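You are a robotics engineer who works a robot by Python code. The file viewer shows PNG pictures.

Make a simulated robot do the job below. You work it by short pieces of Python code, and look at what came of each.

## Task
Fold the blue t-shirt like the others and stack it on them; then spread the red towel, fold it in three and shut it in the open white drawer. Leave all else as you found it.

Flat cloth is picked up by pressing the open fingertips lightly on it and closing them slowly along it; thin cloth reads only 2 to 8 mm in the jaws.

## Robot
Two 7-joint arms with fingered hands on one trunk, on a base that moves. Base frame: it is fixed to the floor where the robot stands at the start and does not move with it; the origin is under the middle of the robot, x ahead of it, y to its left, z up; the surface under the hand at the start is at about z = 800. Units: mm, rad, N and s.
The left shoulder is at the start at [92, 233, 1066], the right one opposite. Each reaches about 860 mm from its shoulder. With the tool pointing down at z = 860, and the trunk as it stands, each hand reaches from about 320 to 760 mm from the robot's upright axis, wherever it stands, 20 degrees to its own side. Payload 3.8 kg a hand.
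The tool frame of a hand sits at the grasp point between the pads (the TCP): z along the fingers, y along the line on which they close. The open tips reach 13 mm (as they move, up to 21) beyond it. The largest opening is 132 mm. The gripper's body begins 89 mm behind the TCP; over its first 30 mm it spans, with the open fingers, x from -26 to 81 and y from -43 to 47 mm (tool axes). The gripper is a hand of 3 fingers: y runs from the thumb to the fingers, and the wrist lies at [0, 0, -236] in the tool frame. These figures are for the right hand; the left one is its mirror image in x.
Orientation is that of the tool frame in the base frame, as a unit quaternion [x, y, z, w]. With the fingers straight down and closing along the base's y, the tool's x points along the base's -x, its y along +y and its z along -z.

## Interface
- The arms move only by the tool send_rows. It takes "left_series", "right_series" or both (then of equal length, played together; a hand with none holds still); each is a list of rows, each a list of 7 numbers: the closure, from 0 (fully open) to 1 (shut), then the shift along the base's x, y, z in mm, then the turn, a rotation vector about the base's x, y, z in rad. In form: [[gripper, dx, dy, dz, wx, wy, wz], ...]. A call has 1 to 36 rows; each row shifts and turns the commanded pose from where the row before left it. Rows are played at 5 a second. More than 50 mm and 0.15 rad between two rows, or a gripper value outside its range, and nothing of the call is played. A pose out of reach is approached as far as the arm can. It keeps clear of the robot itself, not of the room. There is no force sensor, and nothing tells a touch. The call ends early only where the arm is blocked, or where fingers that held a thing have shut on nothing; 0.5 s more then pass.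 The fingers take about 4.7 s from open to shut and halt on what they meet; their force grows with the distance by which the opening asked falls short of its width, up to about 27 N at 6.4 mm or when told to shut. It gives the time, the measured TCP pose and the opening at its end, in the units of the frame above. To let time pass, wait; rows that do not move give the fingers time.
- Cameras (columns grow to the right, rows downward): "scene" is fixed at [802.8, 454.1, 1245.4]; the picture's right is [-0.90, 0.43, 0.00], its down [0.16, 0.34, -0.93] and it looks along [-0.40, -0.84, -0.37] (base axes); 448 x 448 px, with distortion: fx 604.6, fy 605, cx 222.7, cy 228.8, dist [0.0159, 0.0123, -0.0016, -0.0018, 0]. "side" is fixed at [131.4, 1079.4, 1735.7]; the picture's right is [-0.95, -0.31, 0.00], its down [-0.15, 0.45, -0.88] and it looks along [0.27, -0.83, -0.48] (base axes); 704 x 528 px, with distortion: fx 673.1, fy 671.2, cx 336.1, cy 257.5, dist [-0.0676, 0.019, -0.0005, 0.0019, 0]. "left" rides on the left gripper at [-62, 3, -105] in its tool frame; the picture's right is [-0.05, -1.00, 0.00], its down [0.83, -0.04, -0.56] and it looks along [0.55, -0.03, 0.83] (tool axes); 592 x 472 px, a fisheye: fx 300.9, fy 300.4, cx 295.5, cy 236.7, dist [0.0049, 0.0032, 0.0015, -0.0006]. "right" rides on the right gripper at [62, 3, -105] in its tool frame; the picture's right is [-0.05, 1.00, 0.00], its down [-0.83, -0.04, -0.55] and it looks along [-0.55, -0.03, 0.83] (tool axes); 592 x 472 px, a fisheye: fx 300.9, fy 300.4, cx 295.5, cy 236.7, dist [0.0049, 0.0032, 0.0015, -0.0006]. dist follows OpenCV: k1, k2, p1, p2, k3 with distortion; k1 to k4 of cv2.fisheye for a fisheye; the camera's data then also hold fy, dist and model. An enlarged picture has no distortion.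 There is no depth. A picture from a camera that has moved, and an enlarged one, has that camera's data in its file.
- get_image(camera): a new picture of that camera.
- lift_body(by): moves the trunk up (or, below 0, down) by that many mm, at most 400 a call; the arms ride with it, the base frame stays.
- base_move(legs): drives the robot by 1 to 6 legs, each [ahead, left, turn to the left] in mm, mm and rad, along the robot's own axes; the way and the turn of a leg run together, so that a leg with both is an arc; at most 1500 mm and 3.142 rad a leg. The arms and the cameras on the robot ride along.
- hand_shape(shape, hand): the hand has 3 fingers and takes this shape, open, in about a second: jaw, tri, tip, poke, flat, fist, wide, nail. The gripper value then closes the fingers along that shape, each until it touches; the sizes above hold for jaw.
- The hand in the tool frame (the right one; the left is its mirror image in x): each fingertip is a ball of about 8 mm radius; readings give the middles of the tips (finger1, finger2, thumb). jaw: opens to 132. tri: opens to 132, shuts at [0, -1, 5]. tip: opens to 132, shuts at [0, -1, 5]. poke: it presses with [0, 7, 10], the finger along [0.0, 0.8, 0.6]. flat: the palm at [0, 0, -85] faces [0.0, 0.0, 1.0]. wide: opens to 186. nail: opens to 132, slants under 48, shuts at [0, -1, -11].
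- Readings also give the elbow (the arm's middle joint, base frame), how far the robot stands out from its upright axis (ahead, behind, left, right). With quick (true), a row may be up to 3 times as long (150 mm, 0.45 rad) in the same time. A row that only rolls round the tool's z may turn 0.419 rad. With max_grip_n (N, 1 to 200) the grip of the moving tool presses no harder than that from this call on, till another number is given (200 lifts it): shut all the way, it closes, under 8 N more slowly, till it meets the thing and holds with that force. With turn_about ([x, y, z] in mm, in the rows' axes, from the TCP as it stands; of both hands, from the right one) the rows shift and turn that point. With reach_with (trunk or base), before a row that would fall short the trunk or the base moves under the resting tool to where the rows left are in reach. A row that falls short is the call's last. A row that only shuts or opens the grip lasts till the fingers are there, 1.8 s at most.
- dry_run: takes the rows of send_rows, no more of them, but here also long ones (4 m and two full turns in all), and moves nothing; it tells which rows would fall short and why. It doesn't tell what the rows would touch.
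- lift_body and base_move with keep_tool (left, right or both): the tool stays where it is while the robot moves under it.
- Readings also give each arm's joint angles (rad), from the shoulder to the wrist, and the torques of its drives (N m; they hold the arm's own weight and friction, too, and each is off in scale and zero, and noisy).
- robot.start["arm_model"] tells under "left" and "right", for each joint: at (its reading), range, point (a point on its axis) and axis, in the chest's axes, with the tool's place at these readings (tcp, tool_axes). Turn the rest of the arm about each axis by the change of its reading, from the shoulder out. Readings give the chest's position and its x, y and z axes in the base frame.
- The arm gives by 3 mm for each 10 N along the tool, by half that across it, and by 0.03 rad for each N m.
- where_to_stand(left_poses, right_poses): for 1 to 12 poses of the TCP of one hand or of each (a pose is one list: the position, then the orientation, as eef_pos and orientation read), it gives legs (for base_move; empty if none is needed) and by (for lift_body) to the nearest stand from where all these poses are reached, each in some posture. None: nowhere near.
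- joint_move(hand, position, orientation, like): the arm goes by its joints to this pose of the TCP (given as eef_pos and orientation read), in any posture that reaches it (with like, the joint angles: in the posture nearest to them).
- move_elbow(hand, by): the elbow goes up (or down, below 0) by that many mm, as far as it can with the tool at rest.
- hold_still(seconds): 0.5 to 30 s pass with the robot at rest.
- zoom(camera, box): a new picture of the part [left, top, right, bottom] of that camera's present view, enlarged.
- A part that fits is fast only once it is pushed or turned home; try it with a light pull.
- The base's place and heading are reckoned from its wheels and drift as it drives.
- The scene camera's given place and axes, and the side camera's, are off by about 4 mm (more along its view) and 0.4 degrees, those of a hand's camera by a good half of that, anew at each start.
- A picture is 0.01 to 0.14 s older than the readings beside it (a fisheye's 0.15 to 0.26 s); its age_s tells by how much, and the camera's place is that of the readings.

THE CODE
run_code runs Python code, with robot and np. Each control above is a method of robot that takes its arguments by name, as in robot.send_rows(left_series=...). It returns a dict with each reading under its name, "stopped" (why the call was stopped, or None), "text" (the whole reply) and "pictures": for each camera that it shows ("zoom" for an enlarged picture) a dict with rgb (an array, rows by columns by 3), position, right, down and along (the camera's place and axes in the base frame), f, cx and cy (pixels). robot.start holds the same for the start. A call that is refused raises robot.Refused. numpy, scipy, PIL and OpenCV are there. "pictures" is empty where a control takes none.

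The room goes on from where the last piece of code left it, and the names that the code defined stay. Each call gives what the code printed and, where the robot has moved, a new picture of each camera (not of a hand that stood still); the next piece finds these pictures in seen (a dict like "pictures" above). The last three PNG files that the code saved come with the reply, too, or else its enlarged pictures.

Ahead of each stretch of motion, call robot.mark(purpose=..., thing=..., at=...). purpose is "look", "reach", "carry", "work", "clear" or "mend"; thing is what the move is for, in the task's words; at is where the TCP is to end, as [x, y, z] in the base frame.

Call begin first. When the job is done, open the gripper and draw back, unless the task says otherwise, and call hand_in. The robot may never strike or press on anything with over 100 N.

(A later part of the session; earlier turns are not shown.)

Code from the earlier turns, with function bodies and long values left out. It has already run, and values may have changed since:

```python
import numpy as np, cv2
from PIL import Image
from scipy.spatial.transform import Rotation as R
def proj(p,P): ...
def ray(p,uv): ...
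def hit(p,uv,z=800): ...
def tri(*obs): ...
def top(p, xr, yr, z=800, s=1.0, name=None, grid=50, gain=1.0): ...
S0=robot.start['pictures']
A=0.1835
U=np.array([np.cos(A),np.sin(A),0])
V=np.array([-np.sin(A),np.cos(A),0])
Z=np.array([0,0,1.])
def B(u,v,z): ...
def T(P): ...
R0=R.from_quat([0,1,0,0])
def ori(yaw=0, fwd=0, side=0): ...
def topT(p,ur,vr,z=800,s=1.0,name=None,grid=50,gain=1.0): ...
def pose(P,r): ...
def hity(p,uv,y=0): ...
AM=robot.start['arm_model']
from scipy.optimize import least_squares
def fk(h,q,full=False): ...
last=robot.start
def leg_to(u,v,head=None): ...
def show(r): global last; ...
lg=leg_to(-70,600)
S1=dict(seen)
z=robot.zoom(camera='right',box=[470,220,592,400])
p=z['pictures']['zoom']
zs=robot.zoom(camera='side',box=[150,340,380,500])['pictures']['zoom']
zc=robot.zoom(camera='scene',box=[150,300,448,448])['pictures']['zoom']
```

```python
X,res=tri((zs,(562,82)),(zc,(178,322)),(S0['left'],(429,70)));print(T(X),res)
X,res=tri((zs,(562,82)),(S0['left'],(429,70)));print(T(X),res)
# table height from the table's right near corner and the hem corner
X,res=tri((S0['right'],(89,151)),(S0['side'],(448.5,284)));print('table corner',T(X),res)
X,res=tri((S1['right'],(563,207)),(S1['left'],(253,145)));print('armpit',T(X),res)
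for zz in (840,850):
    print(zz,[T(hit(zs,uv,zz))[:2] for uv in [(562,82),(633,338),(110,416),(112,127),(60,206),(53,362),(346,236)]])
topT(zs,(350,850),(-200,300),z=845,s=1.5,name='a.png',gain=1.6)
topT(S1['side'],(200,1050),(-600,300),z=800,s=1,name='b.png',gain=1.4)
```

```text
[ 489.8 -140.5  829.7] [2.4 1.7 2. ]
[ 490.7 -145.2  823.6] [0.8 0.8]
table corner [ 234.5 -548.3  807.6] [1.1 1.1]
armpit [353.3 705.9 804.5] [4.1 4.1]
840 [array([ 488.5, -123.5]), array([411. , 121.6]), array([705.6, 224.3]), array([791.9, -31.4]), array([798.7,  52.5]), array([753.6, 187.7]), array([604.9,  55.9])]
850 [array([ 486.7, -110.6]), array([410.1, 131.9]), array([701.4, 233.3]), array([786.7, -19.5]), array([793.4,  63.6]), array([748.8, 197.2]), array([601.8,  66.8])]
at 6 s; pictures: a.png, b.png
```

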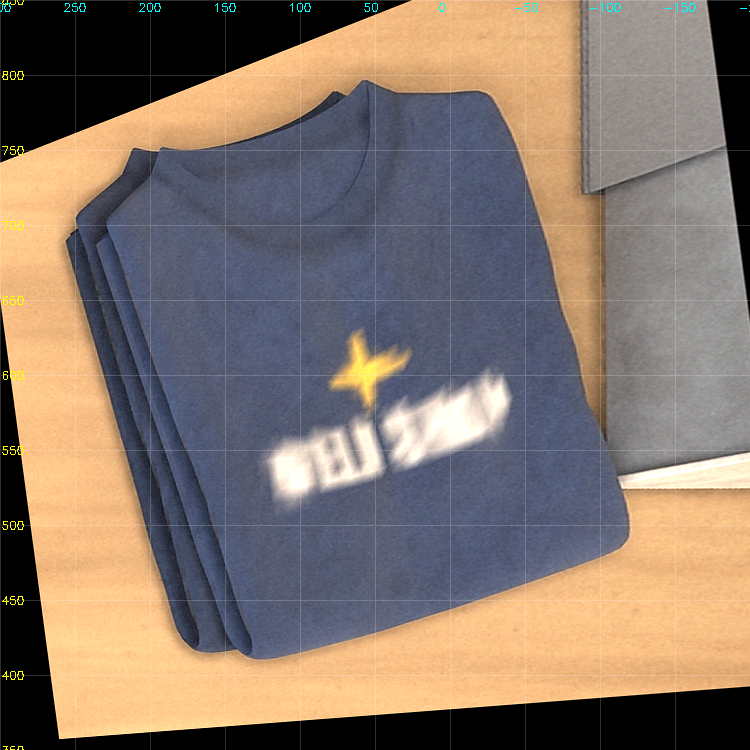

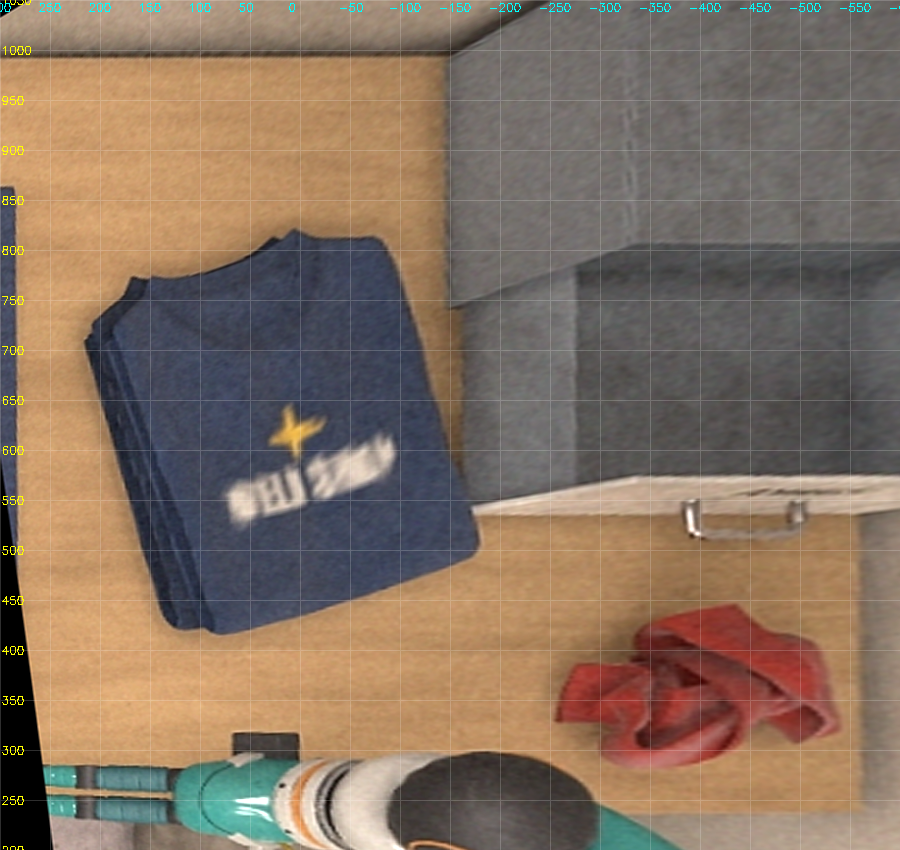

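```python
def ik(h,P,r,q0=None,cpos=None,Cm=None,tries=6):
    Cm=np.array(last['chest axes']).T if Cm is None else Cm
    cpos=np.array(last['chest position']) if cpos is None else cpos
    Pc=Cm.T@(np.asarray(P)-cpos); Mc=Cm.T@r.as_matrix()
    rg=np.array(AM[h]['range']); lo,hi=rg[:,0]+.04,rg[:,1]-.04
    q0=np.array(last[h+'_joint angles']) if q0 is None else q0
    rng=np.random.default_rng(0); best=None
    for k in range(tries):
        qi=np.clip(q0+(rng.normal(size=7)*0.7 if k else 0),lo+1e-3,hi-1e-3)
        def f(q):
            p,M=fk(h,q); return np.r_[(p-Pc),200*R.from_matrix(M@Mc.T).as_rotvec(),0.3*(q-qi)]
        s=least_squares(f,qi,bounds=(lo,hi),max_nfev=40)
        e=np.linalg.norm(s.fun[:6])
        if best is None or e<best[0]: best=(e,s.x)
        if e<1.5:break
    return best
bu=-71
import time;t0=time.time()
for z in (1100,1220,1330):
  for fw in (0,30,60,85):
    print(z,fw,[ (ru,int(ik('left',B(bu+ru,940,z),ori(90,fw),tries=2)[0])) for ru in (300,400,500,600,700)])
print(time.time()-t0)
```

```text
1100 0 [(300, 14), (400, 0), (500, 0), (600, 0), (700, 34)]
1100 30 [(300, 0), (400, 0), (500, 0), (600, 0), (700, 0)]
1100 60 [(300, 59), (400, 30), (500, 0), (600, 0), (700, 0)]
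1100 85 [(300, 115), (400, 76), (500, 36), (600, 0), (700, 0)]
1220 0 [(300, 77), (400, 54), (500, 28), (600, 20), (700, 73)]
1220 30 [(300, 31), (400, 0), (500, 0), (600, 0), (700, 0)]
1220 60 [(300, 0), (400, 0), (500, 0), (600, 0), (700, 0)]
1220 85 [(300, 31), (400, 16), (500, 0), (600, 0), (700, 0)]
1330 0 [(300, 131), (400, 112), (500, 90), (600, 73), (700, 118)]
1330 30 [(300, 79), (400, 47), (500, 13), (600, 0), (700, 40)]
1330 60 [(300, 20), (400, 0), (500, 0), (600, 0), (700, 0)]
1330 85 [(300, 0), (400, 0), (500, 0), (600, 0), (700, 0)]
4.922930717468262
at 6 s; pictures: none, as the robot has not moved
```

```python
from scipy.interpolate import PchipInterpolator, CubicHermiteSpline
CMD={}
def state(h,r=None):
    r=last if r is None else r
    Rm=R.from_rotvec(-Z*A)*R.from_quat(r[h+'_orientation'])*R0.inv()
    e=Rm.as_euler('XYZ',degrees=True)
    P=np.array(r[h+'_eef_pos'])
    return np.array([P@U,P@V,P[2],e[2],-e[1],e[0]])
def sync(hs=('left','right')):
    for h in hs:
        g=CMD[h][6] if h in CMD else 0
        s=state(h)
        if h in CMD: s[3]+=360*np.round((CMD[h][3]-s[3])/360)
        CMD[h]=np.r_[s,g]
def path(s0,wps,ease=True):
    # wps: list of (row, [u,v,z,yaw,fwd,side,g]); None keeps the value
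    ts=[0];ss=[np.array(s0,float)]
    for t,w in wps:
        ts.append(t); ss.append(np.array([ss[-1][i] if x is None else x for i,x in enumerate(w)],float))
    ts=np.array(ts,float);ss=np.array(ss)
    if not ease:
        return np.array([[np.interp(t,ts,ss[:,i]) for i in range(7)] for t in range(int(ts[-1])+1)])
    if len(ts)>2: d=PchipInterpolator(ts,ss).derivative()(ts)
    else: d=np.zeros_like(ss)
    d[0]=0.4*(ss[1]-ss[0])/(ts[1]-ts[0]); d[-1]=0.3*(ss[-1]-ss[-2])/(ts[-1]-ts[-2])
    return CubicHermiteSpline(ts,ss,d)(np.arange(int(ts[-1])+1))
def rows_of(S):
    out=[]
    for a,b in zip(S[:-1],S[1:]):
        dp=B(*b[:3])-B(*a[:3]); dr=(ori(*b[3:6])*ori(*a[3:6]).inv()).as_rotvec()
        out.append([float(np.clip(b[6],0,1))]+list(map(float,dp))+list(map(float,dr)))
    return out
def play(SL=None,SR=None,dry=False,**kw):
    Ss={h:S for h,S in (('left',SL),('right',SR)) if S is not None}
    n=max(len(S) for S in Ss.values())
    for h in Ss:
        Ss[h]=np.vstack([Ss[h]]+[Ss[h][-1:]]*(n-len(Ss[h])))
    rw={h:rows_of(S) for h,S in Ss.items()}
    for h in rw:
        a=np.array(rw[h]); m=(np.linalg.norm(a[:,1:4],axis=1).max(),np.linalg.norm(a[:,4:],axis=1).max())
        if dry or m[0]>50 or m[1]>.15: print(h,'rows',len(a),'max step',np.round(m,3))
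    if dry:
        r=robot.dry_run(**{h+'_series':rw[h][:36] for h in rw}); print(r['text'][:900]); return r
    for i in range(0,n-1,36):
        r=robot.send_rows(**{h+'_series':rw[h][i:i+36] for h in rw},**kw)
        for h in Ss: CMD[h]=Ss[h][min(i+36,n-1)].copy()
        if r['stopped']: print('STOPPED',r['text'][:600]); break
    show(r)
    for h in Ss: print(h,'meas-cmd',(state(h)-CMD[h][:6]).round(1),'tips',r[h+'_fingertips'])
    return r
def go(L=None,Rt=None,dry=False,ease=True,**kw):
    return play(path(CMD['left'],L,ease) if L else None,path(CMD['right'],Rt,ease) if Rt else None,dry,**kw)
sync();print(CMD)
Lw=[(15,[467,940,900,90,0,0,.5])];Rw=[(15,[467,318,900,90,0,0,.5])]
go(Lw,Rw,dry=True)
```

```text
{'left': array([ 3.66245713e+02,  6.70222767e+02,  9.40800000e+02,  9.63695923e-01,
        3.23498550e-01, -2.57001115e-01,  0.00000000e+00]), 'right': array([ 2.67548863e+02,  3.49955220e+02,  9.70100000e+02,  6.21854934e-01,
       -3.32708213e-01,  1.43844430e-01,  0.00000000e+00])}
left rows 15 max step [25.664  0.137]
right rows 15 max step [18.866  0.138]
every row is in reach
left fingertips at the last pose, as now bent (base frame): [[213.0, 1008.0, 895.0], [217.0, 985.0, 895.0], [362.0, 1024.0, 896.0]]
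right fingertips at the last pose, as now bent (base frame): [[331.0, 372.0, 895.0], [327.0, 396.0, 895.0], [475.0, 411.0, 896.0]]
at 6 s; pictures: scene, side
```

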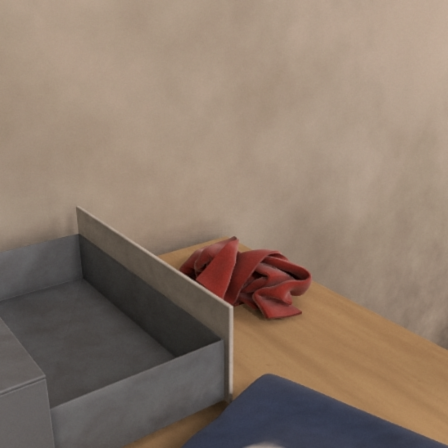

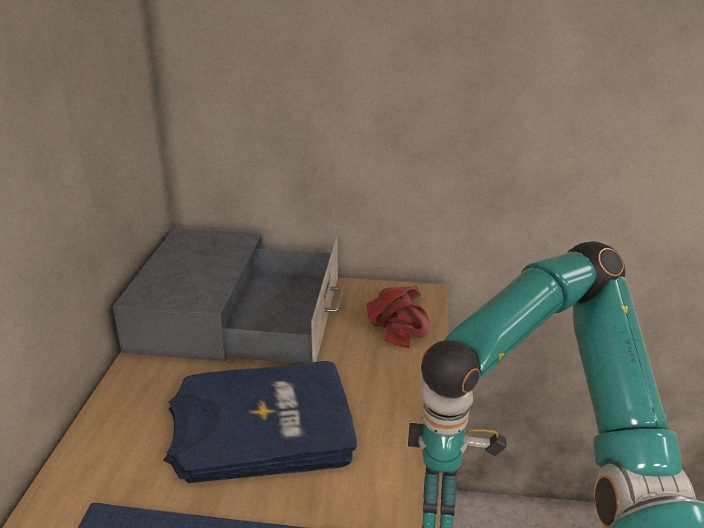

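```python
robot.mark(purpose='reach',thing='blue t-shirt',at=list(B(467,940,820)))
r=go(Lw,Rw)
```

```text
t 9.2 stopped None
base [-71.2 624.4] 0.006 chest [ -27.1  624.2 1053.3] trunk [-354.0, 127.0]
left [466.9 940.7 899.1] gap 63.6 z [-0.  0. -1.] y [-1. -0.  0.] q [ 2.2   1.44 -1.62  1.66 -1.29  1.49  0.65] elb [ 214.3 1099.5 1151.9]
right [467.  317.4 899.3] gap 67.6 z [-0. -0. -1.] y [-1. -0.  0.] q [-0.46  2.51  0.82  1.5  -0.95  1.26  0.49] elb [ 202.3  202.4 1209.9]
left meas-cmd [-0.1  0.7 -0.9  0.  -0.2  0. ] tips [[-11.6, 38.7, 5.4], [12.1, 39.8, 5.6], [0.1, -41.9, 4.0]]
right meas-cmd [-0.  -0.6 -0.7  0.  -0.1 -0.1] tips [[12.1, 40.8, 5.1], [-12.2, 41.1, 5.0], [0.1, -43.1, 3.9]]
at 9 s; pictures: scene, right, left, side
```

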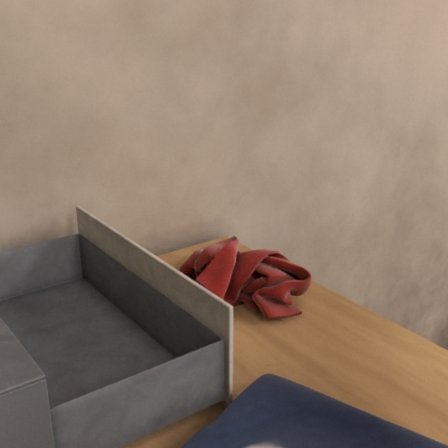

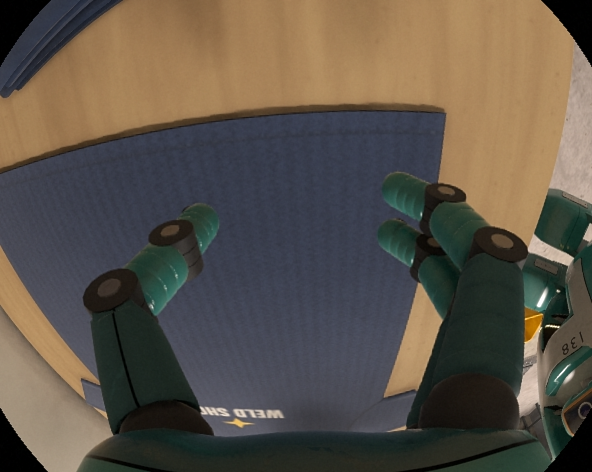

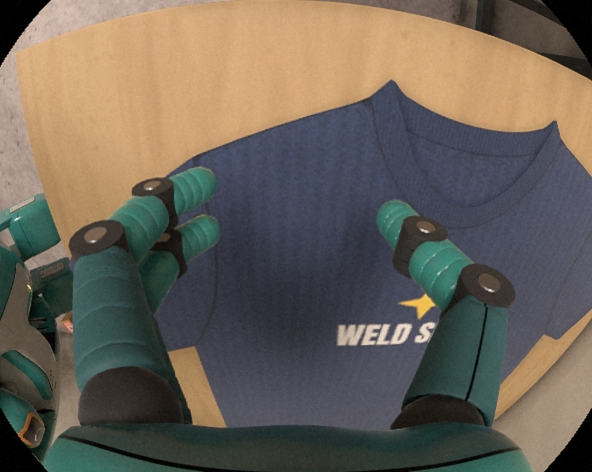

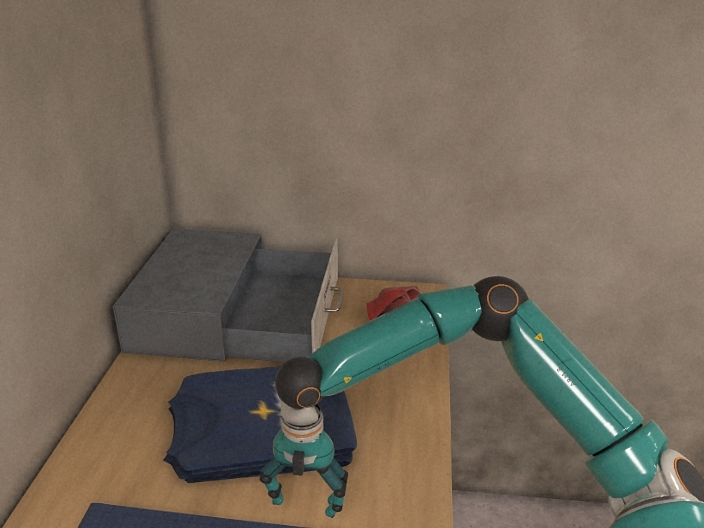

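```python
S2=dict(seen)
print('hem near corner',*[ (T(X),e) for X,e in [tri((S2['right'],(445.5,112.5)),(S1['right'],(247.5,215.5)))]])
print('armpit',*[ (T(X),e) for X,e in [tri((S2['left'],(195.5,346)),(S1['left'],(253.5,145)))]])
print('shoulder seam',*[ (T(X),e) for X,e in [tri((S2['left'],(192,157)),(S1['left'],(38,118)))]])
print('star',*[ (T(X),e) for X,e in [tri((S2['left'],(423,302)),(S2['right'],(238,424)))]])
topT(S2['left'],(200,1000),(600,1100),z=805,s=1.2,name='a.png',gain=1.3)
topT(S2['right'],(200,1000),(150,650),z=805,s=1.2,name='b.png',gain=1.3)
z=robot.zoom(camera='right',box=[370,80,470,160])['pictures']['zoom'];Image.fromarray(z['rgb']).save('c.png')
```

```text
hem near corner (array([357.6, 292.2, 798.6]), array([2.7, 2.7]))
armpit (array([357.4, 703.2, 801.4]), array([1.4, 1.4]))
shoulder seam (array([392.5, 932.6, 801. ]), array([0.9, 0.9]))
star (array([600.5, 796.6, 802.7]), array([3.7, 3.7]))
at 9 s; pictures: a.png, b.png, c.png
```

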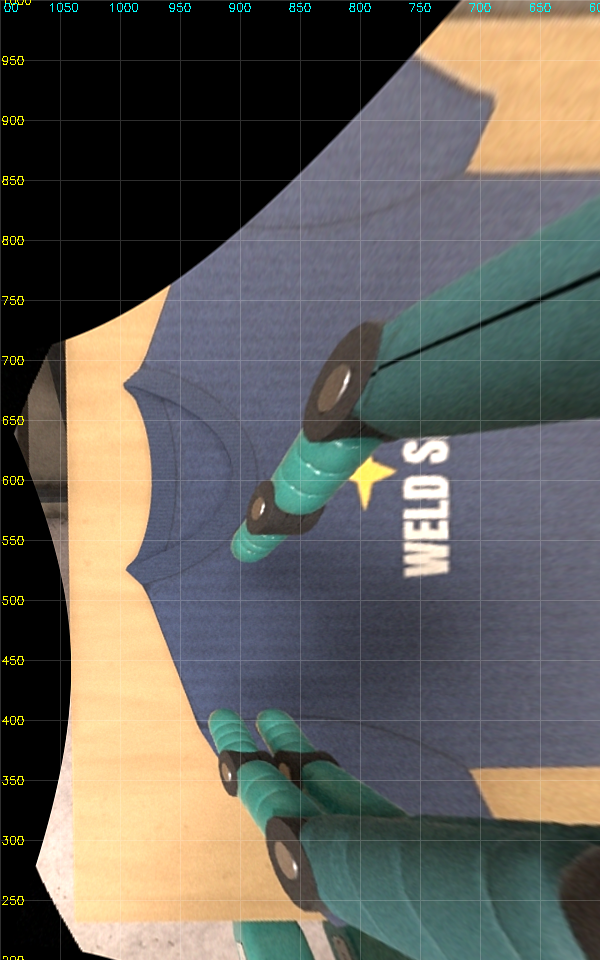

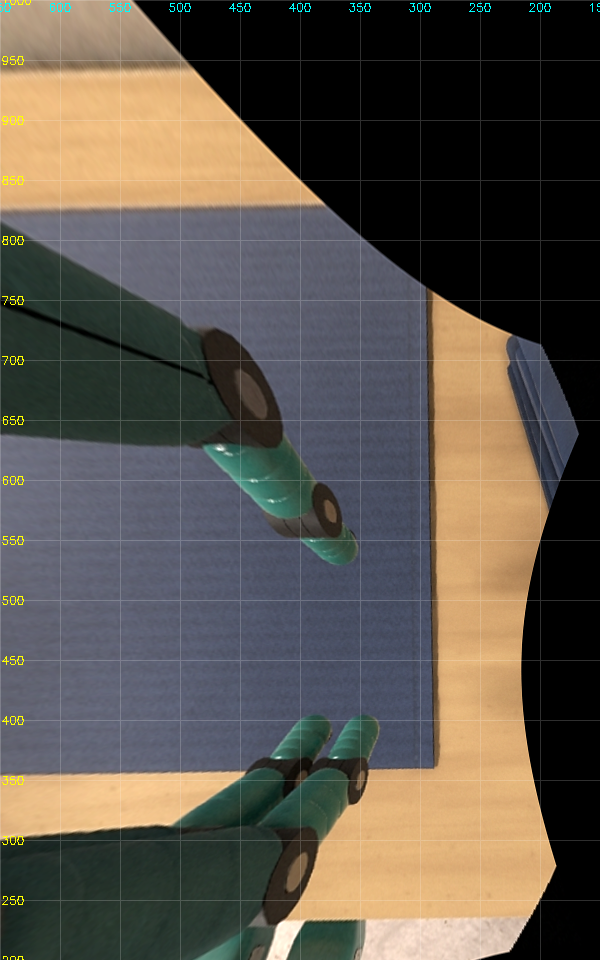

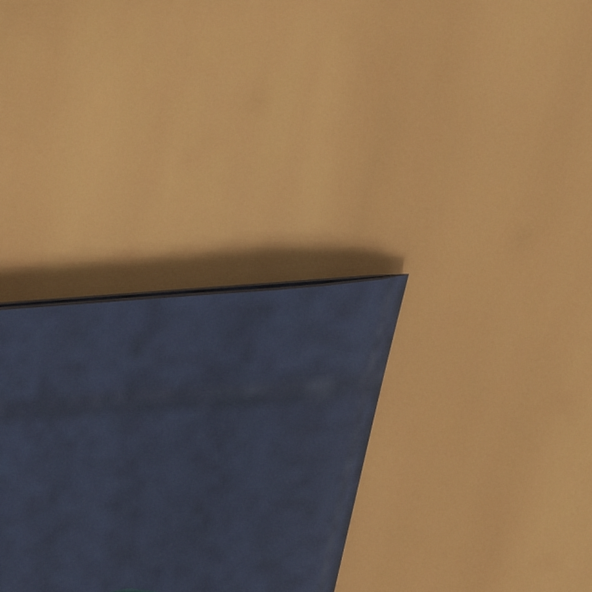

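```python
tq0={h:np.array(last[h+'_joint torques']) for h in ('left','right')}
r=go([(5,[467,929,830,90,0,0,.5]),(9,[467,929,813,90,0,0,.5])],[(5,[467,315,830,90,0,0,.5]),(9,[467,315,813,90,0,0,.5])])
for h in tq0: print(h,tq0[h],np.array(last[h+'_joint torques']))
```

```text
t 11.5 stopped None
base [-71.1 624.5] 0.006 chest [ -27.9  624.3 1053. ] trunk [-354.0, 127.0]
left [467.7 929.1 818.7] gap 66.0 z [ 0.  0. -1.] y [-1. -0. -0.] q [ 2.1   1.38 -1.7   1.69 -1.36  1.3   0.7 ] elb [ 229.3 1093.3 1127.9]
right [466.6 314.3 814.4] gap 65.2 z [-0.  0. -1.] y [-1.  0.  0.] q [-0.7   2.51  0.92  1.53 -1.08  1.11  0.55] elb [ 220.5  196.2 1170.2]
left meas-cmd [0.7 0.1 5.7 0.  0.1 0.1] tips [[-11.9, 42.0, 4.9], [11.2, 40.3, 5.3], [0.1, -41.9, 4.0]]
right meas-cmd [-0.4 -0.7  1.4 -0.2 -0.2  0. ] tips [[11.1, 40.0, 4.8], [-12.2, 39.5, 4.3], [-0.5, -41.9, 4.2]]
left [16.39  2.09  9.1  -1.28 -0.13 -0.02 -0.07] [10.6   0.08  4.55 -0.39  0.11 -0.54 -0.07]
right [12.94  2.18  5.04 -3.48 -0.04 -0.06  0.04] [11.85  0.1   4.18 -2.95 -0.11  0.12 -0.05]
at 11 s; pictures: scene, right, left, side
```

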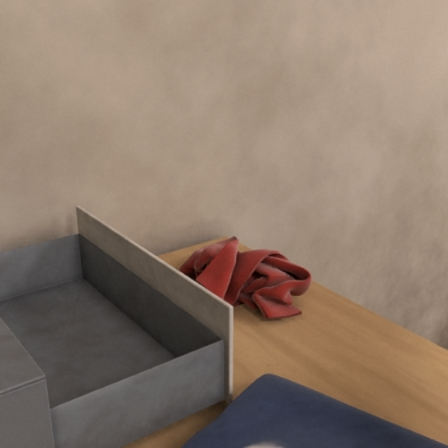

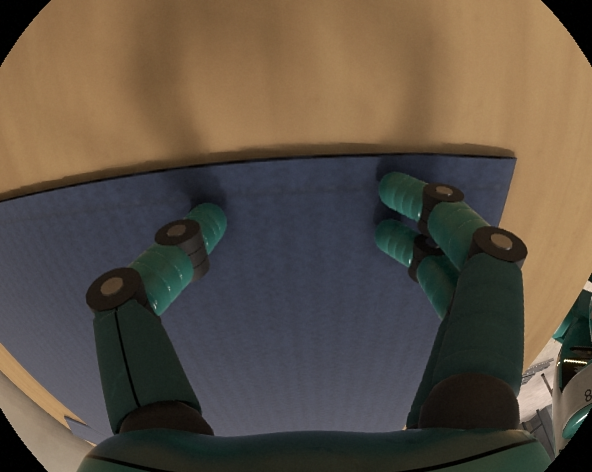

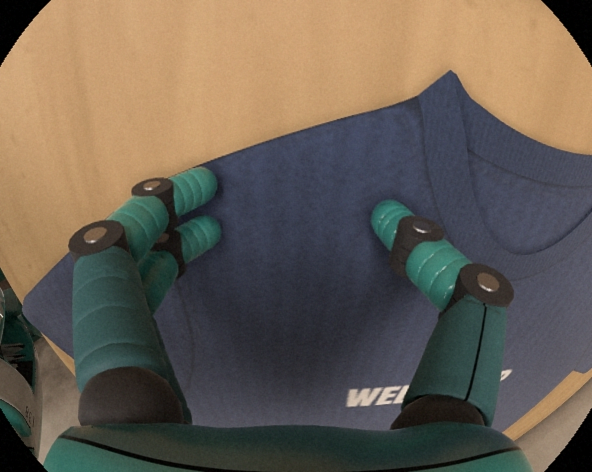

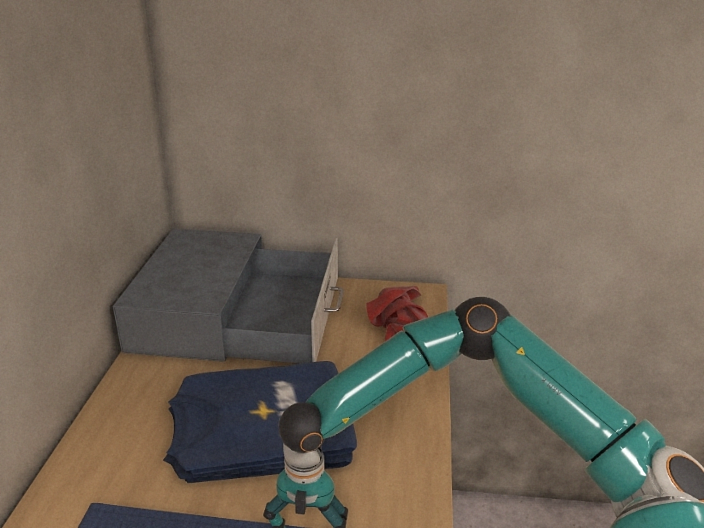

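```python
robot.mark(purpose='work',thing='blue t-shirt',at=list(B(467,929,817)))
N=None
r=go([(1,[N,N,816,N,N,N,.52]),(15,[N,N,816,N,N,N,1]),(17,[N,N,N,N,N,N,1])],[(1,[N,N,812,N,N,N,.52]),(15,[N,N,812,N,N,N,1]),(17,[N,N,N,N,N,N,1])],ease=False)
```

```text
t 18.3 stopped None
base [-71.2 624.4] 0.006 chest [ -27.3  624.2 1052.7] trunk [-354.0, 127.0]
left [467.2 928.5 817.6] gap 8.8 z [ 0.  0. -1.] y [-1. -0. -0.] q [ 2.1   1.38 -1.7   1.7  -1.36  1.3   0.71] elb [ 229.7 1094.6 1127.9]
right [467.3 314.2 812.5] gap 9.2 z [ 0.  0. -1.] y [-1.  0.  0.] q [-0.7   2.51  0.92  1.53 -1.08  1.11  0.55] elb [ 221.6  195.7 1170.1]
left meas-cmd [ 0.2 -0.5  1.6  0.   0.   0.2] tips [[-12.6, 9.0, 3.9], [11.6, 9.2, 3.2], [0.4, -9.0, 2.2]]
right meas-cmd [ 0.3 -0.8  0.5 -0.1 -0.  -0. ] tips [[11.7, 8.8, 2.8], [-11.8, 8.0, 2.8], [-0.3, -8.0, 2.3]]
at 18 s; pictures: scene, right, left, side
```

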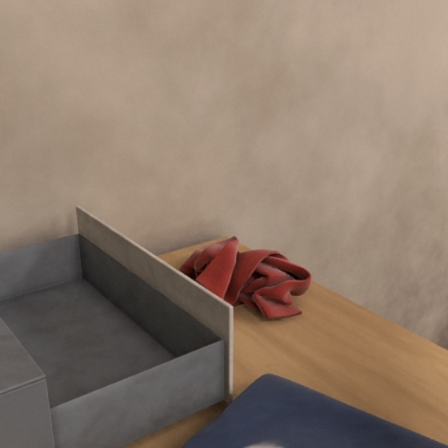

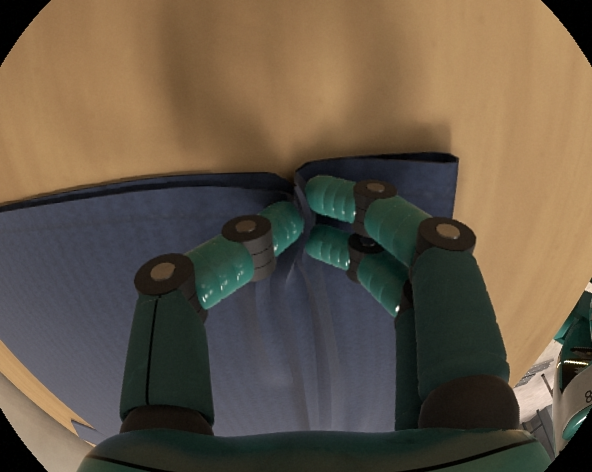

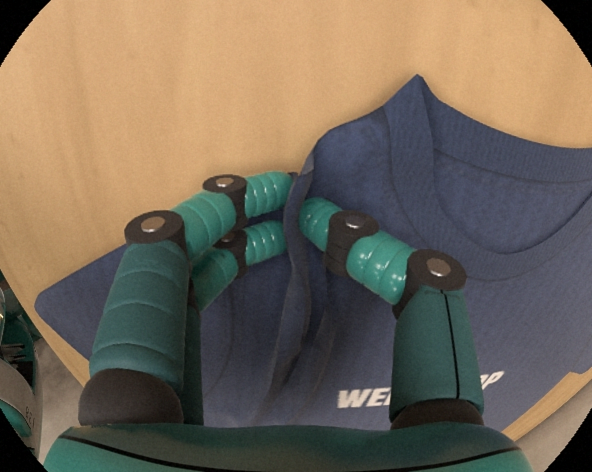

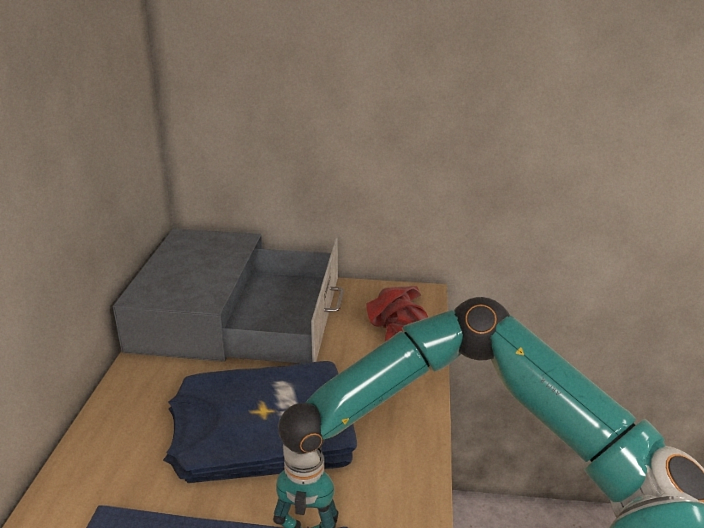

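```python
robot.zoom(camera='right',box=[230,130,370,270]);robot.zoom(camera='left',box=[230,110,370,250]);robot.zoom(camera='right',box=[340,120,480,220])
```

```text
at 18 s; pictures: 038_zoom.png, 039_zoom.png, 040_zoom.png
```

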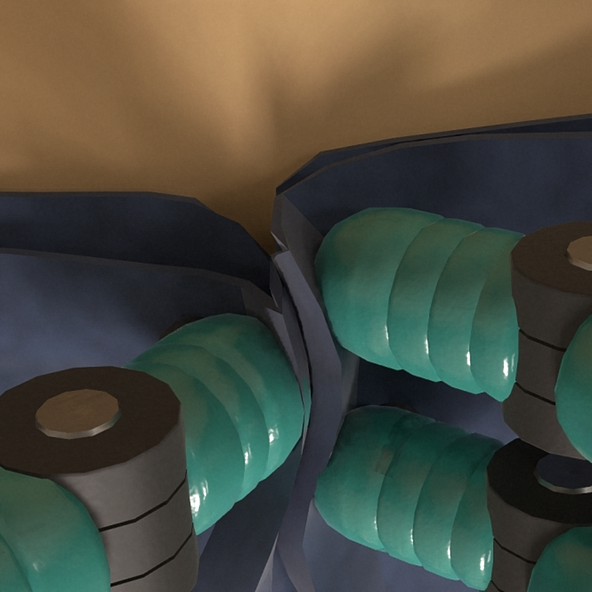

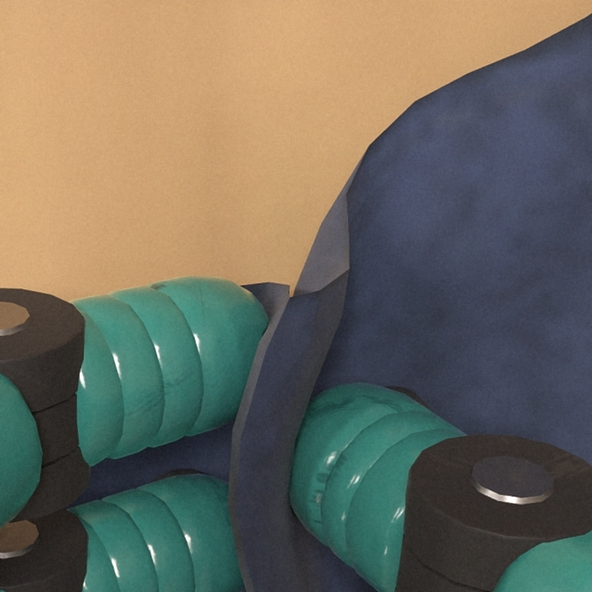

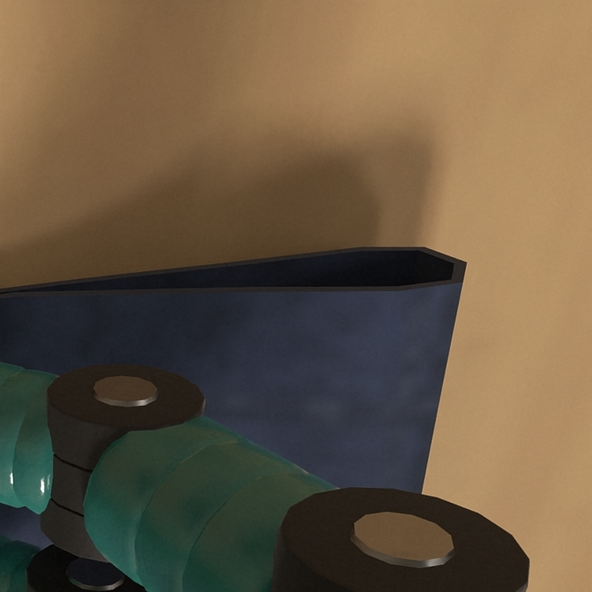

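```python
r=go([(8,[460,931,960,90,8,0,1])],[(8,[460,313,956,90,8,0,1])])
```

```text
t 20.3 stopped None
base [-71.2 624.4] 0.006 chest [ -26.9  624.3 1052.8] trunk [-354.0, 127.0]
left [460.2 931.7 959.8] gap 8.0 z [ 0.14 -0.   -0.99] y [-0.99  0.   -0.14] q [ 2.34  1.52 -1.6   1.78 -1.32  1.5   0.73] elb [ 187.8 1110.5 1173.1]
right [460.2 312.3 955.8] gap 8.0 z [ 0.14 -0.   -0.99] y [-0.99 -0.   -0.14] q [-0.38  2.35  0.98  1.64 -1.13  1.34  0.61] elb [ 167.2  166.3 1208.9]
left meas-cmd [ 0.2  0.7 -0.2 -0.1 -0.1 -0.2] tips [[-12.6, 9.0, 3.9], [12.3, 9.8, 4.5], [0.4, -9.0, 2.2]]
right meas-cmd [ 0.2 -0.7 -0.2  0.1 -0.  -0.1] tips [[13.1, 6.5, 2.7], [-11.8, 8.0, 2.8], [0.4, -6.6, 1.9]]
at 20 s; pictures: scene, right, left, side
```

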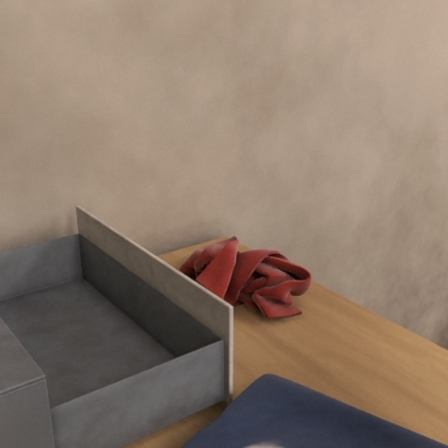

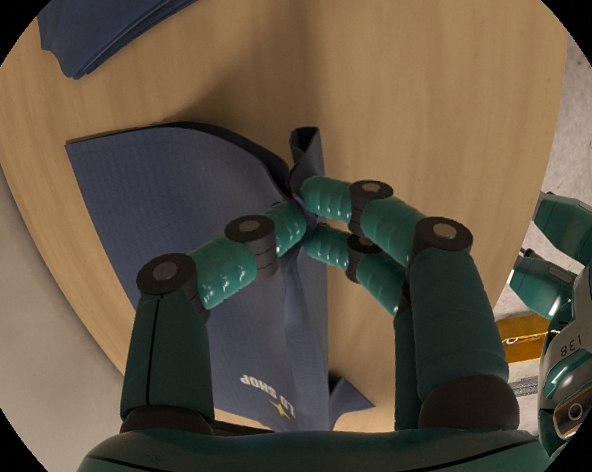

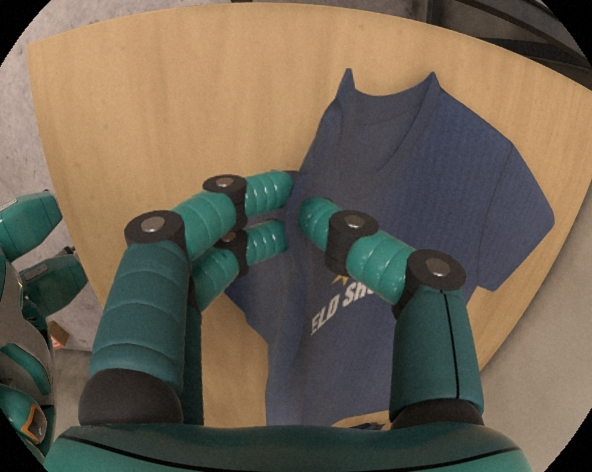

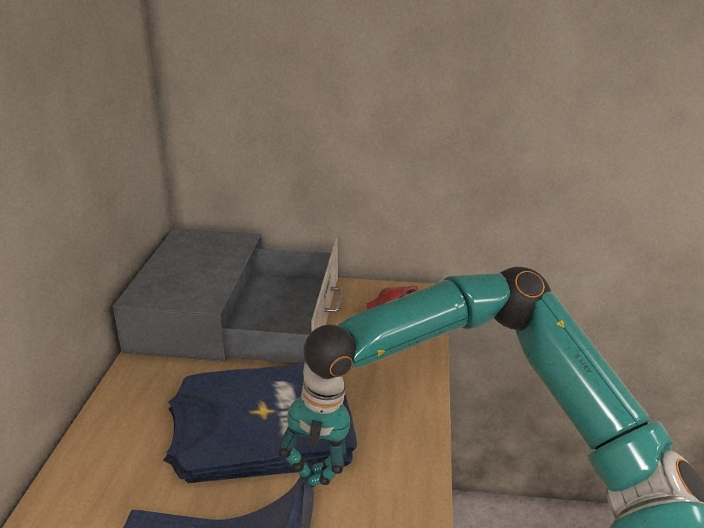

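```python
Lw=[(9,[420,931,1150,90,32,0,1]),(18,[340,931,1314,90,58,0,1])]
Rw=[(9,[420,313,1146,90,32,0,1]),(18,[340,313,1310,90,58,0,1])]
d=go(Lw,Rw,dry=True)
if d['text'].startswith('every row'):
    robot.mark(purpose='work',thing='blue t-shirt',at=list(B(340,931,1314)))
    r=go(Lw,Rw)
```

```text
left rows 18 max step [25.849  0.062]
right rows 18 max step [25.849  0.062]
every row is in reach
left fingertips at the last pose, as now bent (base frame): [[161.0, 989.0, 1304.0], [165.0, 966.0, 1304.0], [171.0, 979.0, 1320.0]]
right fingertips at the last pose, as now bent (base frame): [[278.0, 357.0, 1302.0], [274.0, 381.0, 1301.0], [282.0, 370.0, 1315.0]]
t 25.1 stopped None
base [-71.2 624.4] 0.006 chest [ -26.8  624.3 1054.3] trunk [-354.0, 127.0]
left [ 340.4  931.5 1313.6] gap 8.0 z [ 0.85 -0.   -0.53] y [-0.53  0.01 -0.85] q [ 2.74  1.68 -0.92  1.96 -1.48  1.87  0.87] elb [ 108.1 1130.  1218.1]
right [ 340.2  312.3 1309.8] gap 6.4 z [ 0.85 -0.   -0.53] y [-0.53 -0.   -0.85] q [ 0.39  2.11  1.33  1.84 -1.42  1.72  0.81] elb [  62.7  118.7 1220.1]
left meas-cmd [ 0.4  0.5 -0.4 -0.6 -0.2 -0.3] tips [[-11.6, 7.7, 3.4], [12.2, 8.0, 2.6], [-0.4, -9.9, 2.9]]
right meas-cmd [ 0.2 -0.7 -0.2  0.   0.1 -0.3] tips [[13.1, 6.5, 2.7], [-12.5, 7.3, 2.9], [0.4, -6.9, 1.6]]
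at 25 s; pictures: scene, right, left, side
```

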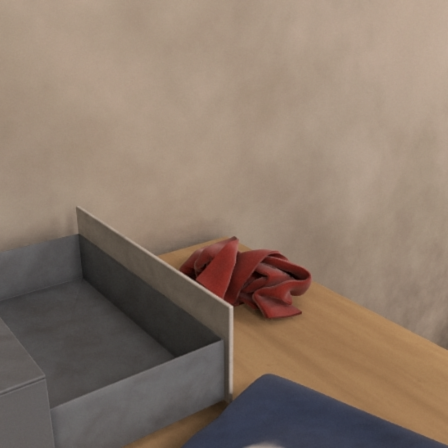

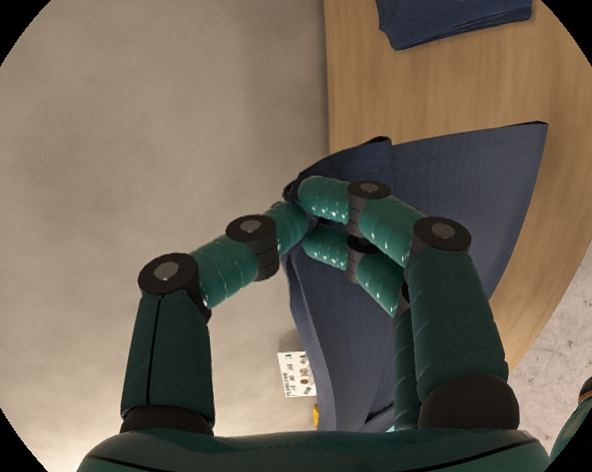

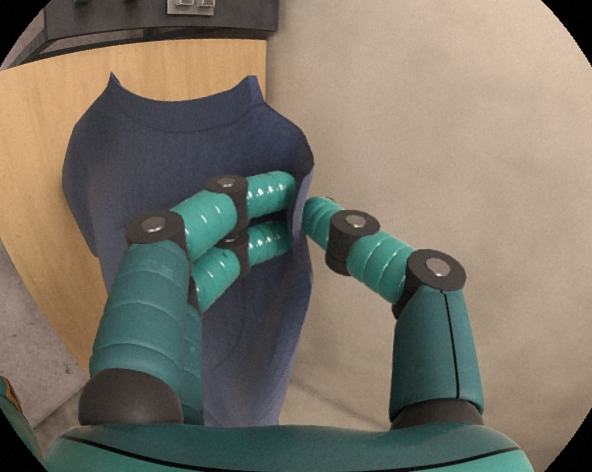

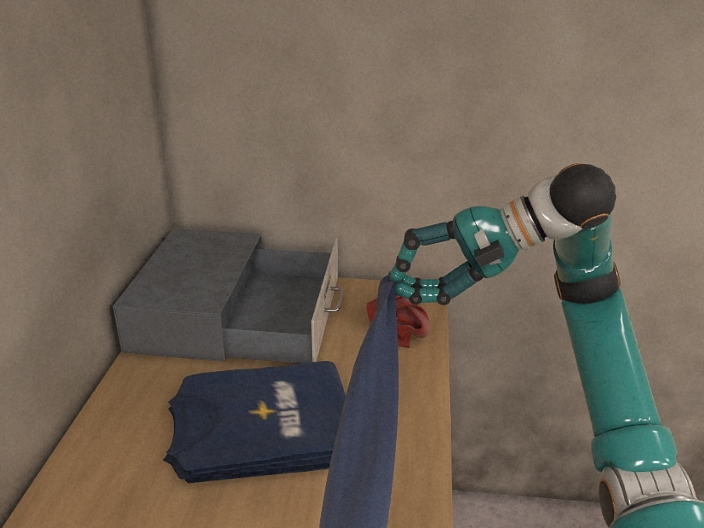

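```python
for ru in (660,680,700,720):
    print(ru,[ (fw,int(ik('left',B(-71+ru,931,822),ori(90,fw),tries=2)[0]),int(ik('right',B(-71+ru,313,818),ori(90,fw),tries=2)[0])) for fw in (-15,0,10)])
for ru,z,fw in [(366,1105,35),(366,1105,25),(340,1105,30)]:
    print(ru,z,fw,int(ik('left',B(-71+ru,931,z),ori(90,fw),tries=2)[0]),int(ik('right',B(-71+ru,313,z),ori(90,fw),tries=2)[0]))
def base(ahead,left=0,turn=0,**kw):
    b0=np.array(last['robot x, y, heading'])
    r=show(robot.base_move(legs=[[ahead,left,turn]],**kw))
    if not kw.get('keep_tool'): sync()
    return r
robot.mark(purpose='work',thing='blue t-shirt',at=list(B(220,931,1314)))
r=base(-120)
```

```text
660 [(-15, 8, 90), (0, 0, 52), (10, 0, 29)]
680 [(-15, 21, 102), (0, 0, 65), (10, 0, 41)]
700 [(-15, 34, 115), (0, 0, 78), (10, 0, 54)]
720 [(-15, 47, 128), (0, 7, 91), (10, 0, 67)]
366 1105 35 0 0
366 1105 25 0 0
340 1105 30 0 0
t 27.0 stopped None
base [-192.   620.7] 0.01 chest [-143.6  622.9 1054.2] trunk [-355.0, 126.0]
left [ 222.9  930.7 1312.9] gap 8.0 z [ 0.85 -0.   -0.53] y [-0.53  0.   -0.85] q [ 2.74  1.68 -0.92  1.96 -1.48  1.87  0.87] elb [ -10.9 1130.1 1216.9]
right [ 224.2  312.5 1309.4] gap 6.4 z [ 0.85  0.   -0.53] y [-0.53 -0.   -0.85] q [ 0.39  2.11  1.33  1.84 -1.41  1.72  0.82] elb [ -53.4  117.8 1220.1]
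at 27 s; pictures: scene, right, left, side
```

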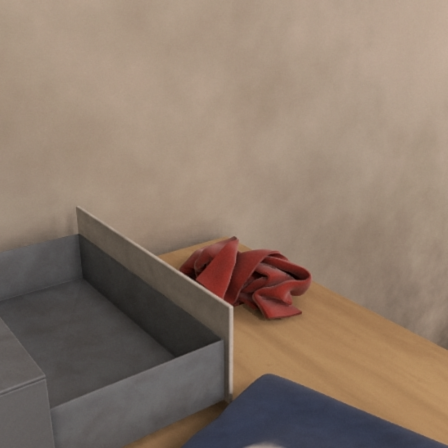

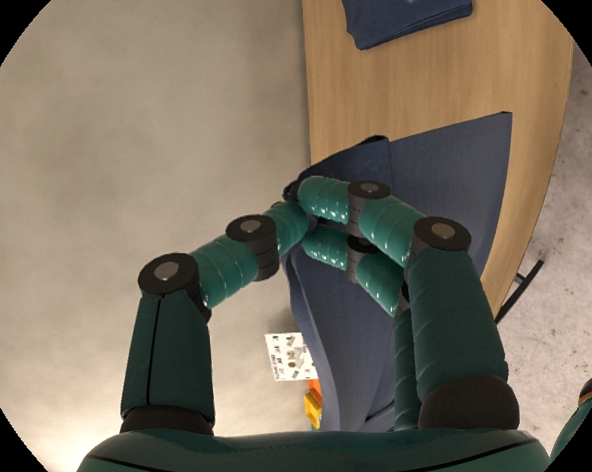

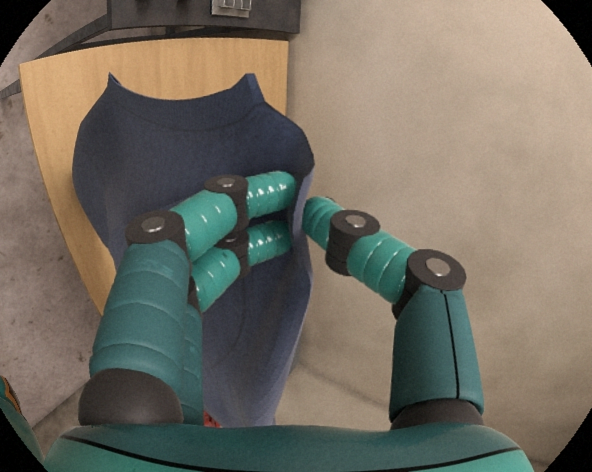

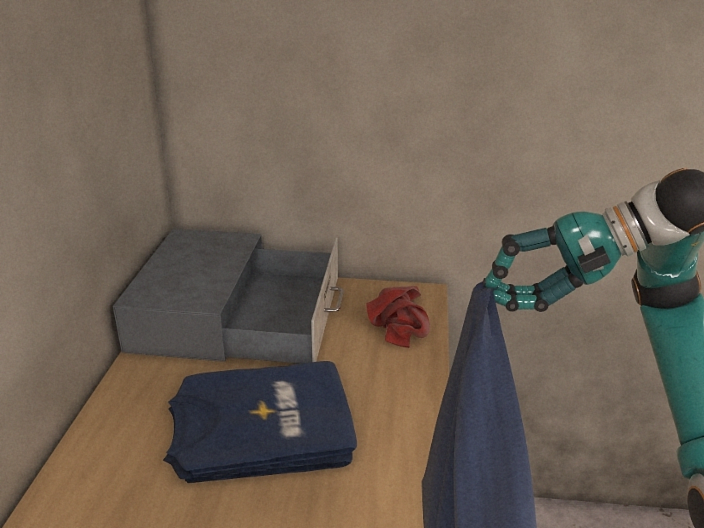

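```python
bu=-192
for ru in (620,660,700):
    for fw in (0,15):
        e,q=ik('right',B(bu+ru,313,818),ori(90,fw),tries=12); print(ru,fw,int(e),q.round(2))
def dry(L=None,Rt=None):
    kw={}
    for h,w in (('left',L),('right',Rt)):
        if w: kw[h+'_series']=rows_of(np.array([CMD[h]]+[list(x)+[CMD[h][6]] for x in w],float))
    r=robot.dry_run(**kw); print('\n'.join(l for l in r['text'].split('\n') if 'fingertips' not in l)[:900]); return r
for ru in (640,670,700):
    print(ru);dry([[175,931,1109,90,30,0],[bu+ru,931,822,90,0,0]],[[175,313,1105,90,30,0],[bu+ru,313,818,90,0,0]])
```

```text
620 0 0 [ 1.49  1.01 -0.58  1.3  -1.93  1.86  0.49]
620 15 0 [-0.82  2.52  1.06  1.44 -1.29  0.94  0.61]
660 0 0 [ 1.65  0.95 -0.75  1.04 -1.89  1.76  0.38]
660 15 0 [ 1.48  1.11 -0.71  1.42 -1.94  1.54  0.56]
700 0 0 [ 1.79  0.8  -0.79  0.64 -1.97  1.7   0.18]
700 15 0 [ 1.57  1.01 -0.73  1.18 -1.98  1.53  0.44]
640
every row is in reach
670
every row is in reach
700
every row is in reach
at 31 s; pictures: scene, side
```

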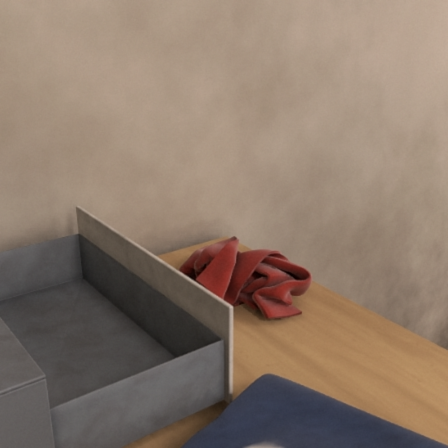

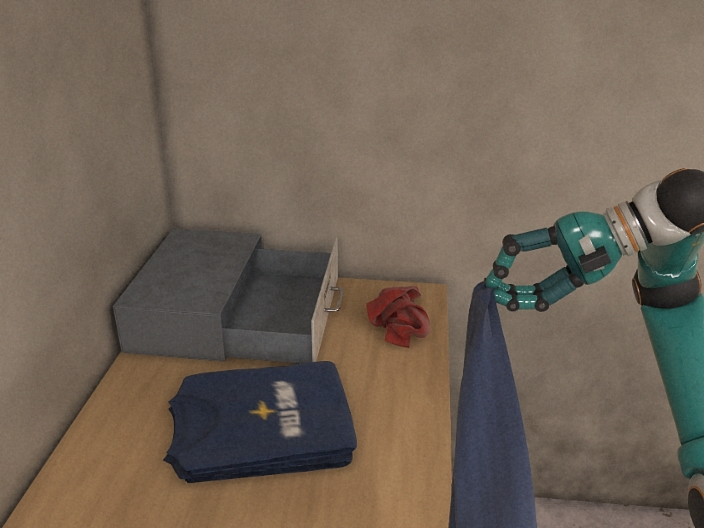

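```python
robot.mark(purpose='work',thing='blue t-shirt',at=list(B(172,931,1109)))
r=go([(7,[180,931,1265,90,50,0,1]),(16,[172,931,1109,90,25,0,1])],[(7,[180,313,1261,90,50,0,1]),(16,[172,313,1105,90,25,0,1])])
```

```text
t 34.3 stopped None
base [-192.2  620.8] 0.01 chest [-144.2  623.2 1054.3] trunk [-355.0, 126.0]
left [ 171.5  931.3 1108.7] gap 7.6 z [ 0.42  0.   -0.91] y [-0.91 -0.   -0.42] q [ 2.44  1.9  -1.    2.27 -1.1   1.82  1.  ] elb [ -51.4 1158.9 1171.9]
right [ 171.2  313.  1104.8] gap 6.4 z [ 0.43 -0.   -0.9 ] y [-0.9   0.   -0.43] q [ 0.31  1.92  1.14  2.18 -1.11  1.83  1.  ] elb [ -49.9   87.7 1162.9]
left meas-cmd [-0.5  0.3 -0.3  0.  -0.1  0. ] tips [[-12.6, 9.1, 2.9], [11.6, 9.4, 3.9], [0.0, -8.8, 2.6]]
right meas-cmd [-0.8  0.  -0.2 -0.2  0.3 -0.2] tips [[13.1, 6.5, 2.7], [-12.6, 8.0, 4.1], [0.2, -5.3, 1.1]]
at 34 s; pictures: scene, right, left, side
```

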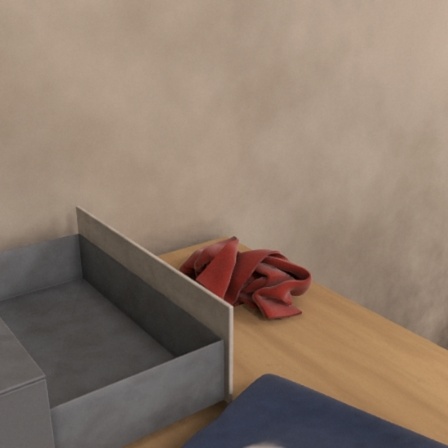

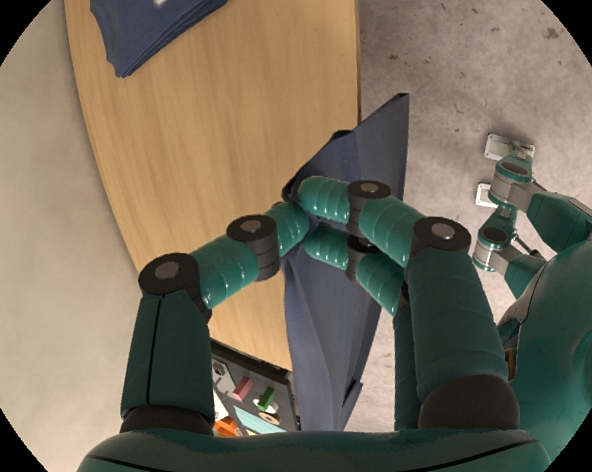

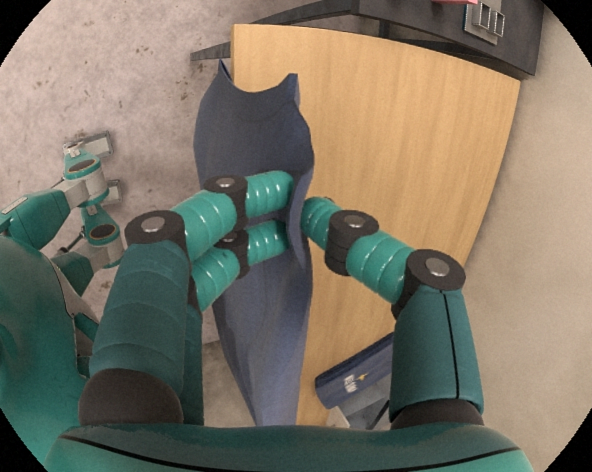

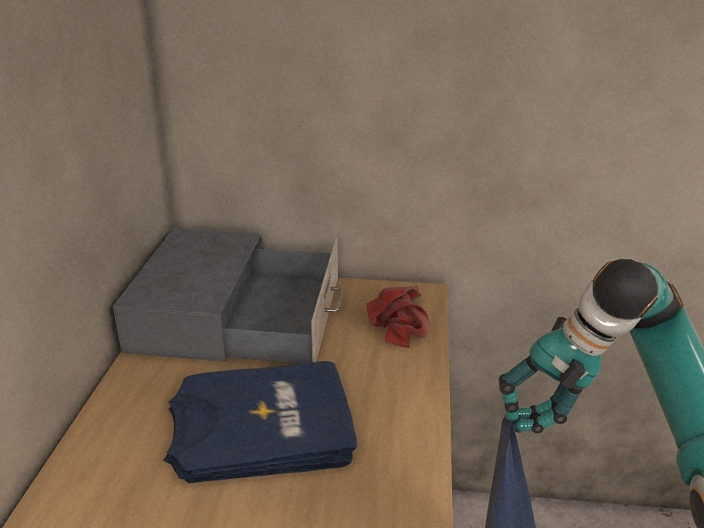

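```python
robot.mark(purpose='work',thing='blue t-shirt',at=list(B(425,931,1109)))
r=base(252)
```

```text
t 36.6 stopped None
base [ 59.3 626.9] 0.007 chest [ 104.9  625.6 1054.2] trunk [-355.0, 126.0]
left [ 421.5  932.7 1109.1] gap 7.6 z [ 0.42 -0.   -0.91] y [-0.91  0.   -0.42] q [ 2.44  1.9  -1.    2.27 -1.1   1.82  1.01] elb [ 199.  1160.2 1171.8]
right [ 419.8  314.5 1104.9] gap 6.0 z [ 0.42  0.   -0.91] y [-0.91  0.01 -0.42] q [ 0.31  1.92  1.14  2.17 -1.11  1.83  1.  ] elb [ 197.9   90.4 1163.8]
at 37 s; pictures: scene, right, left, side
```

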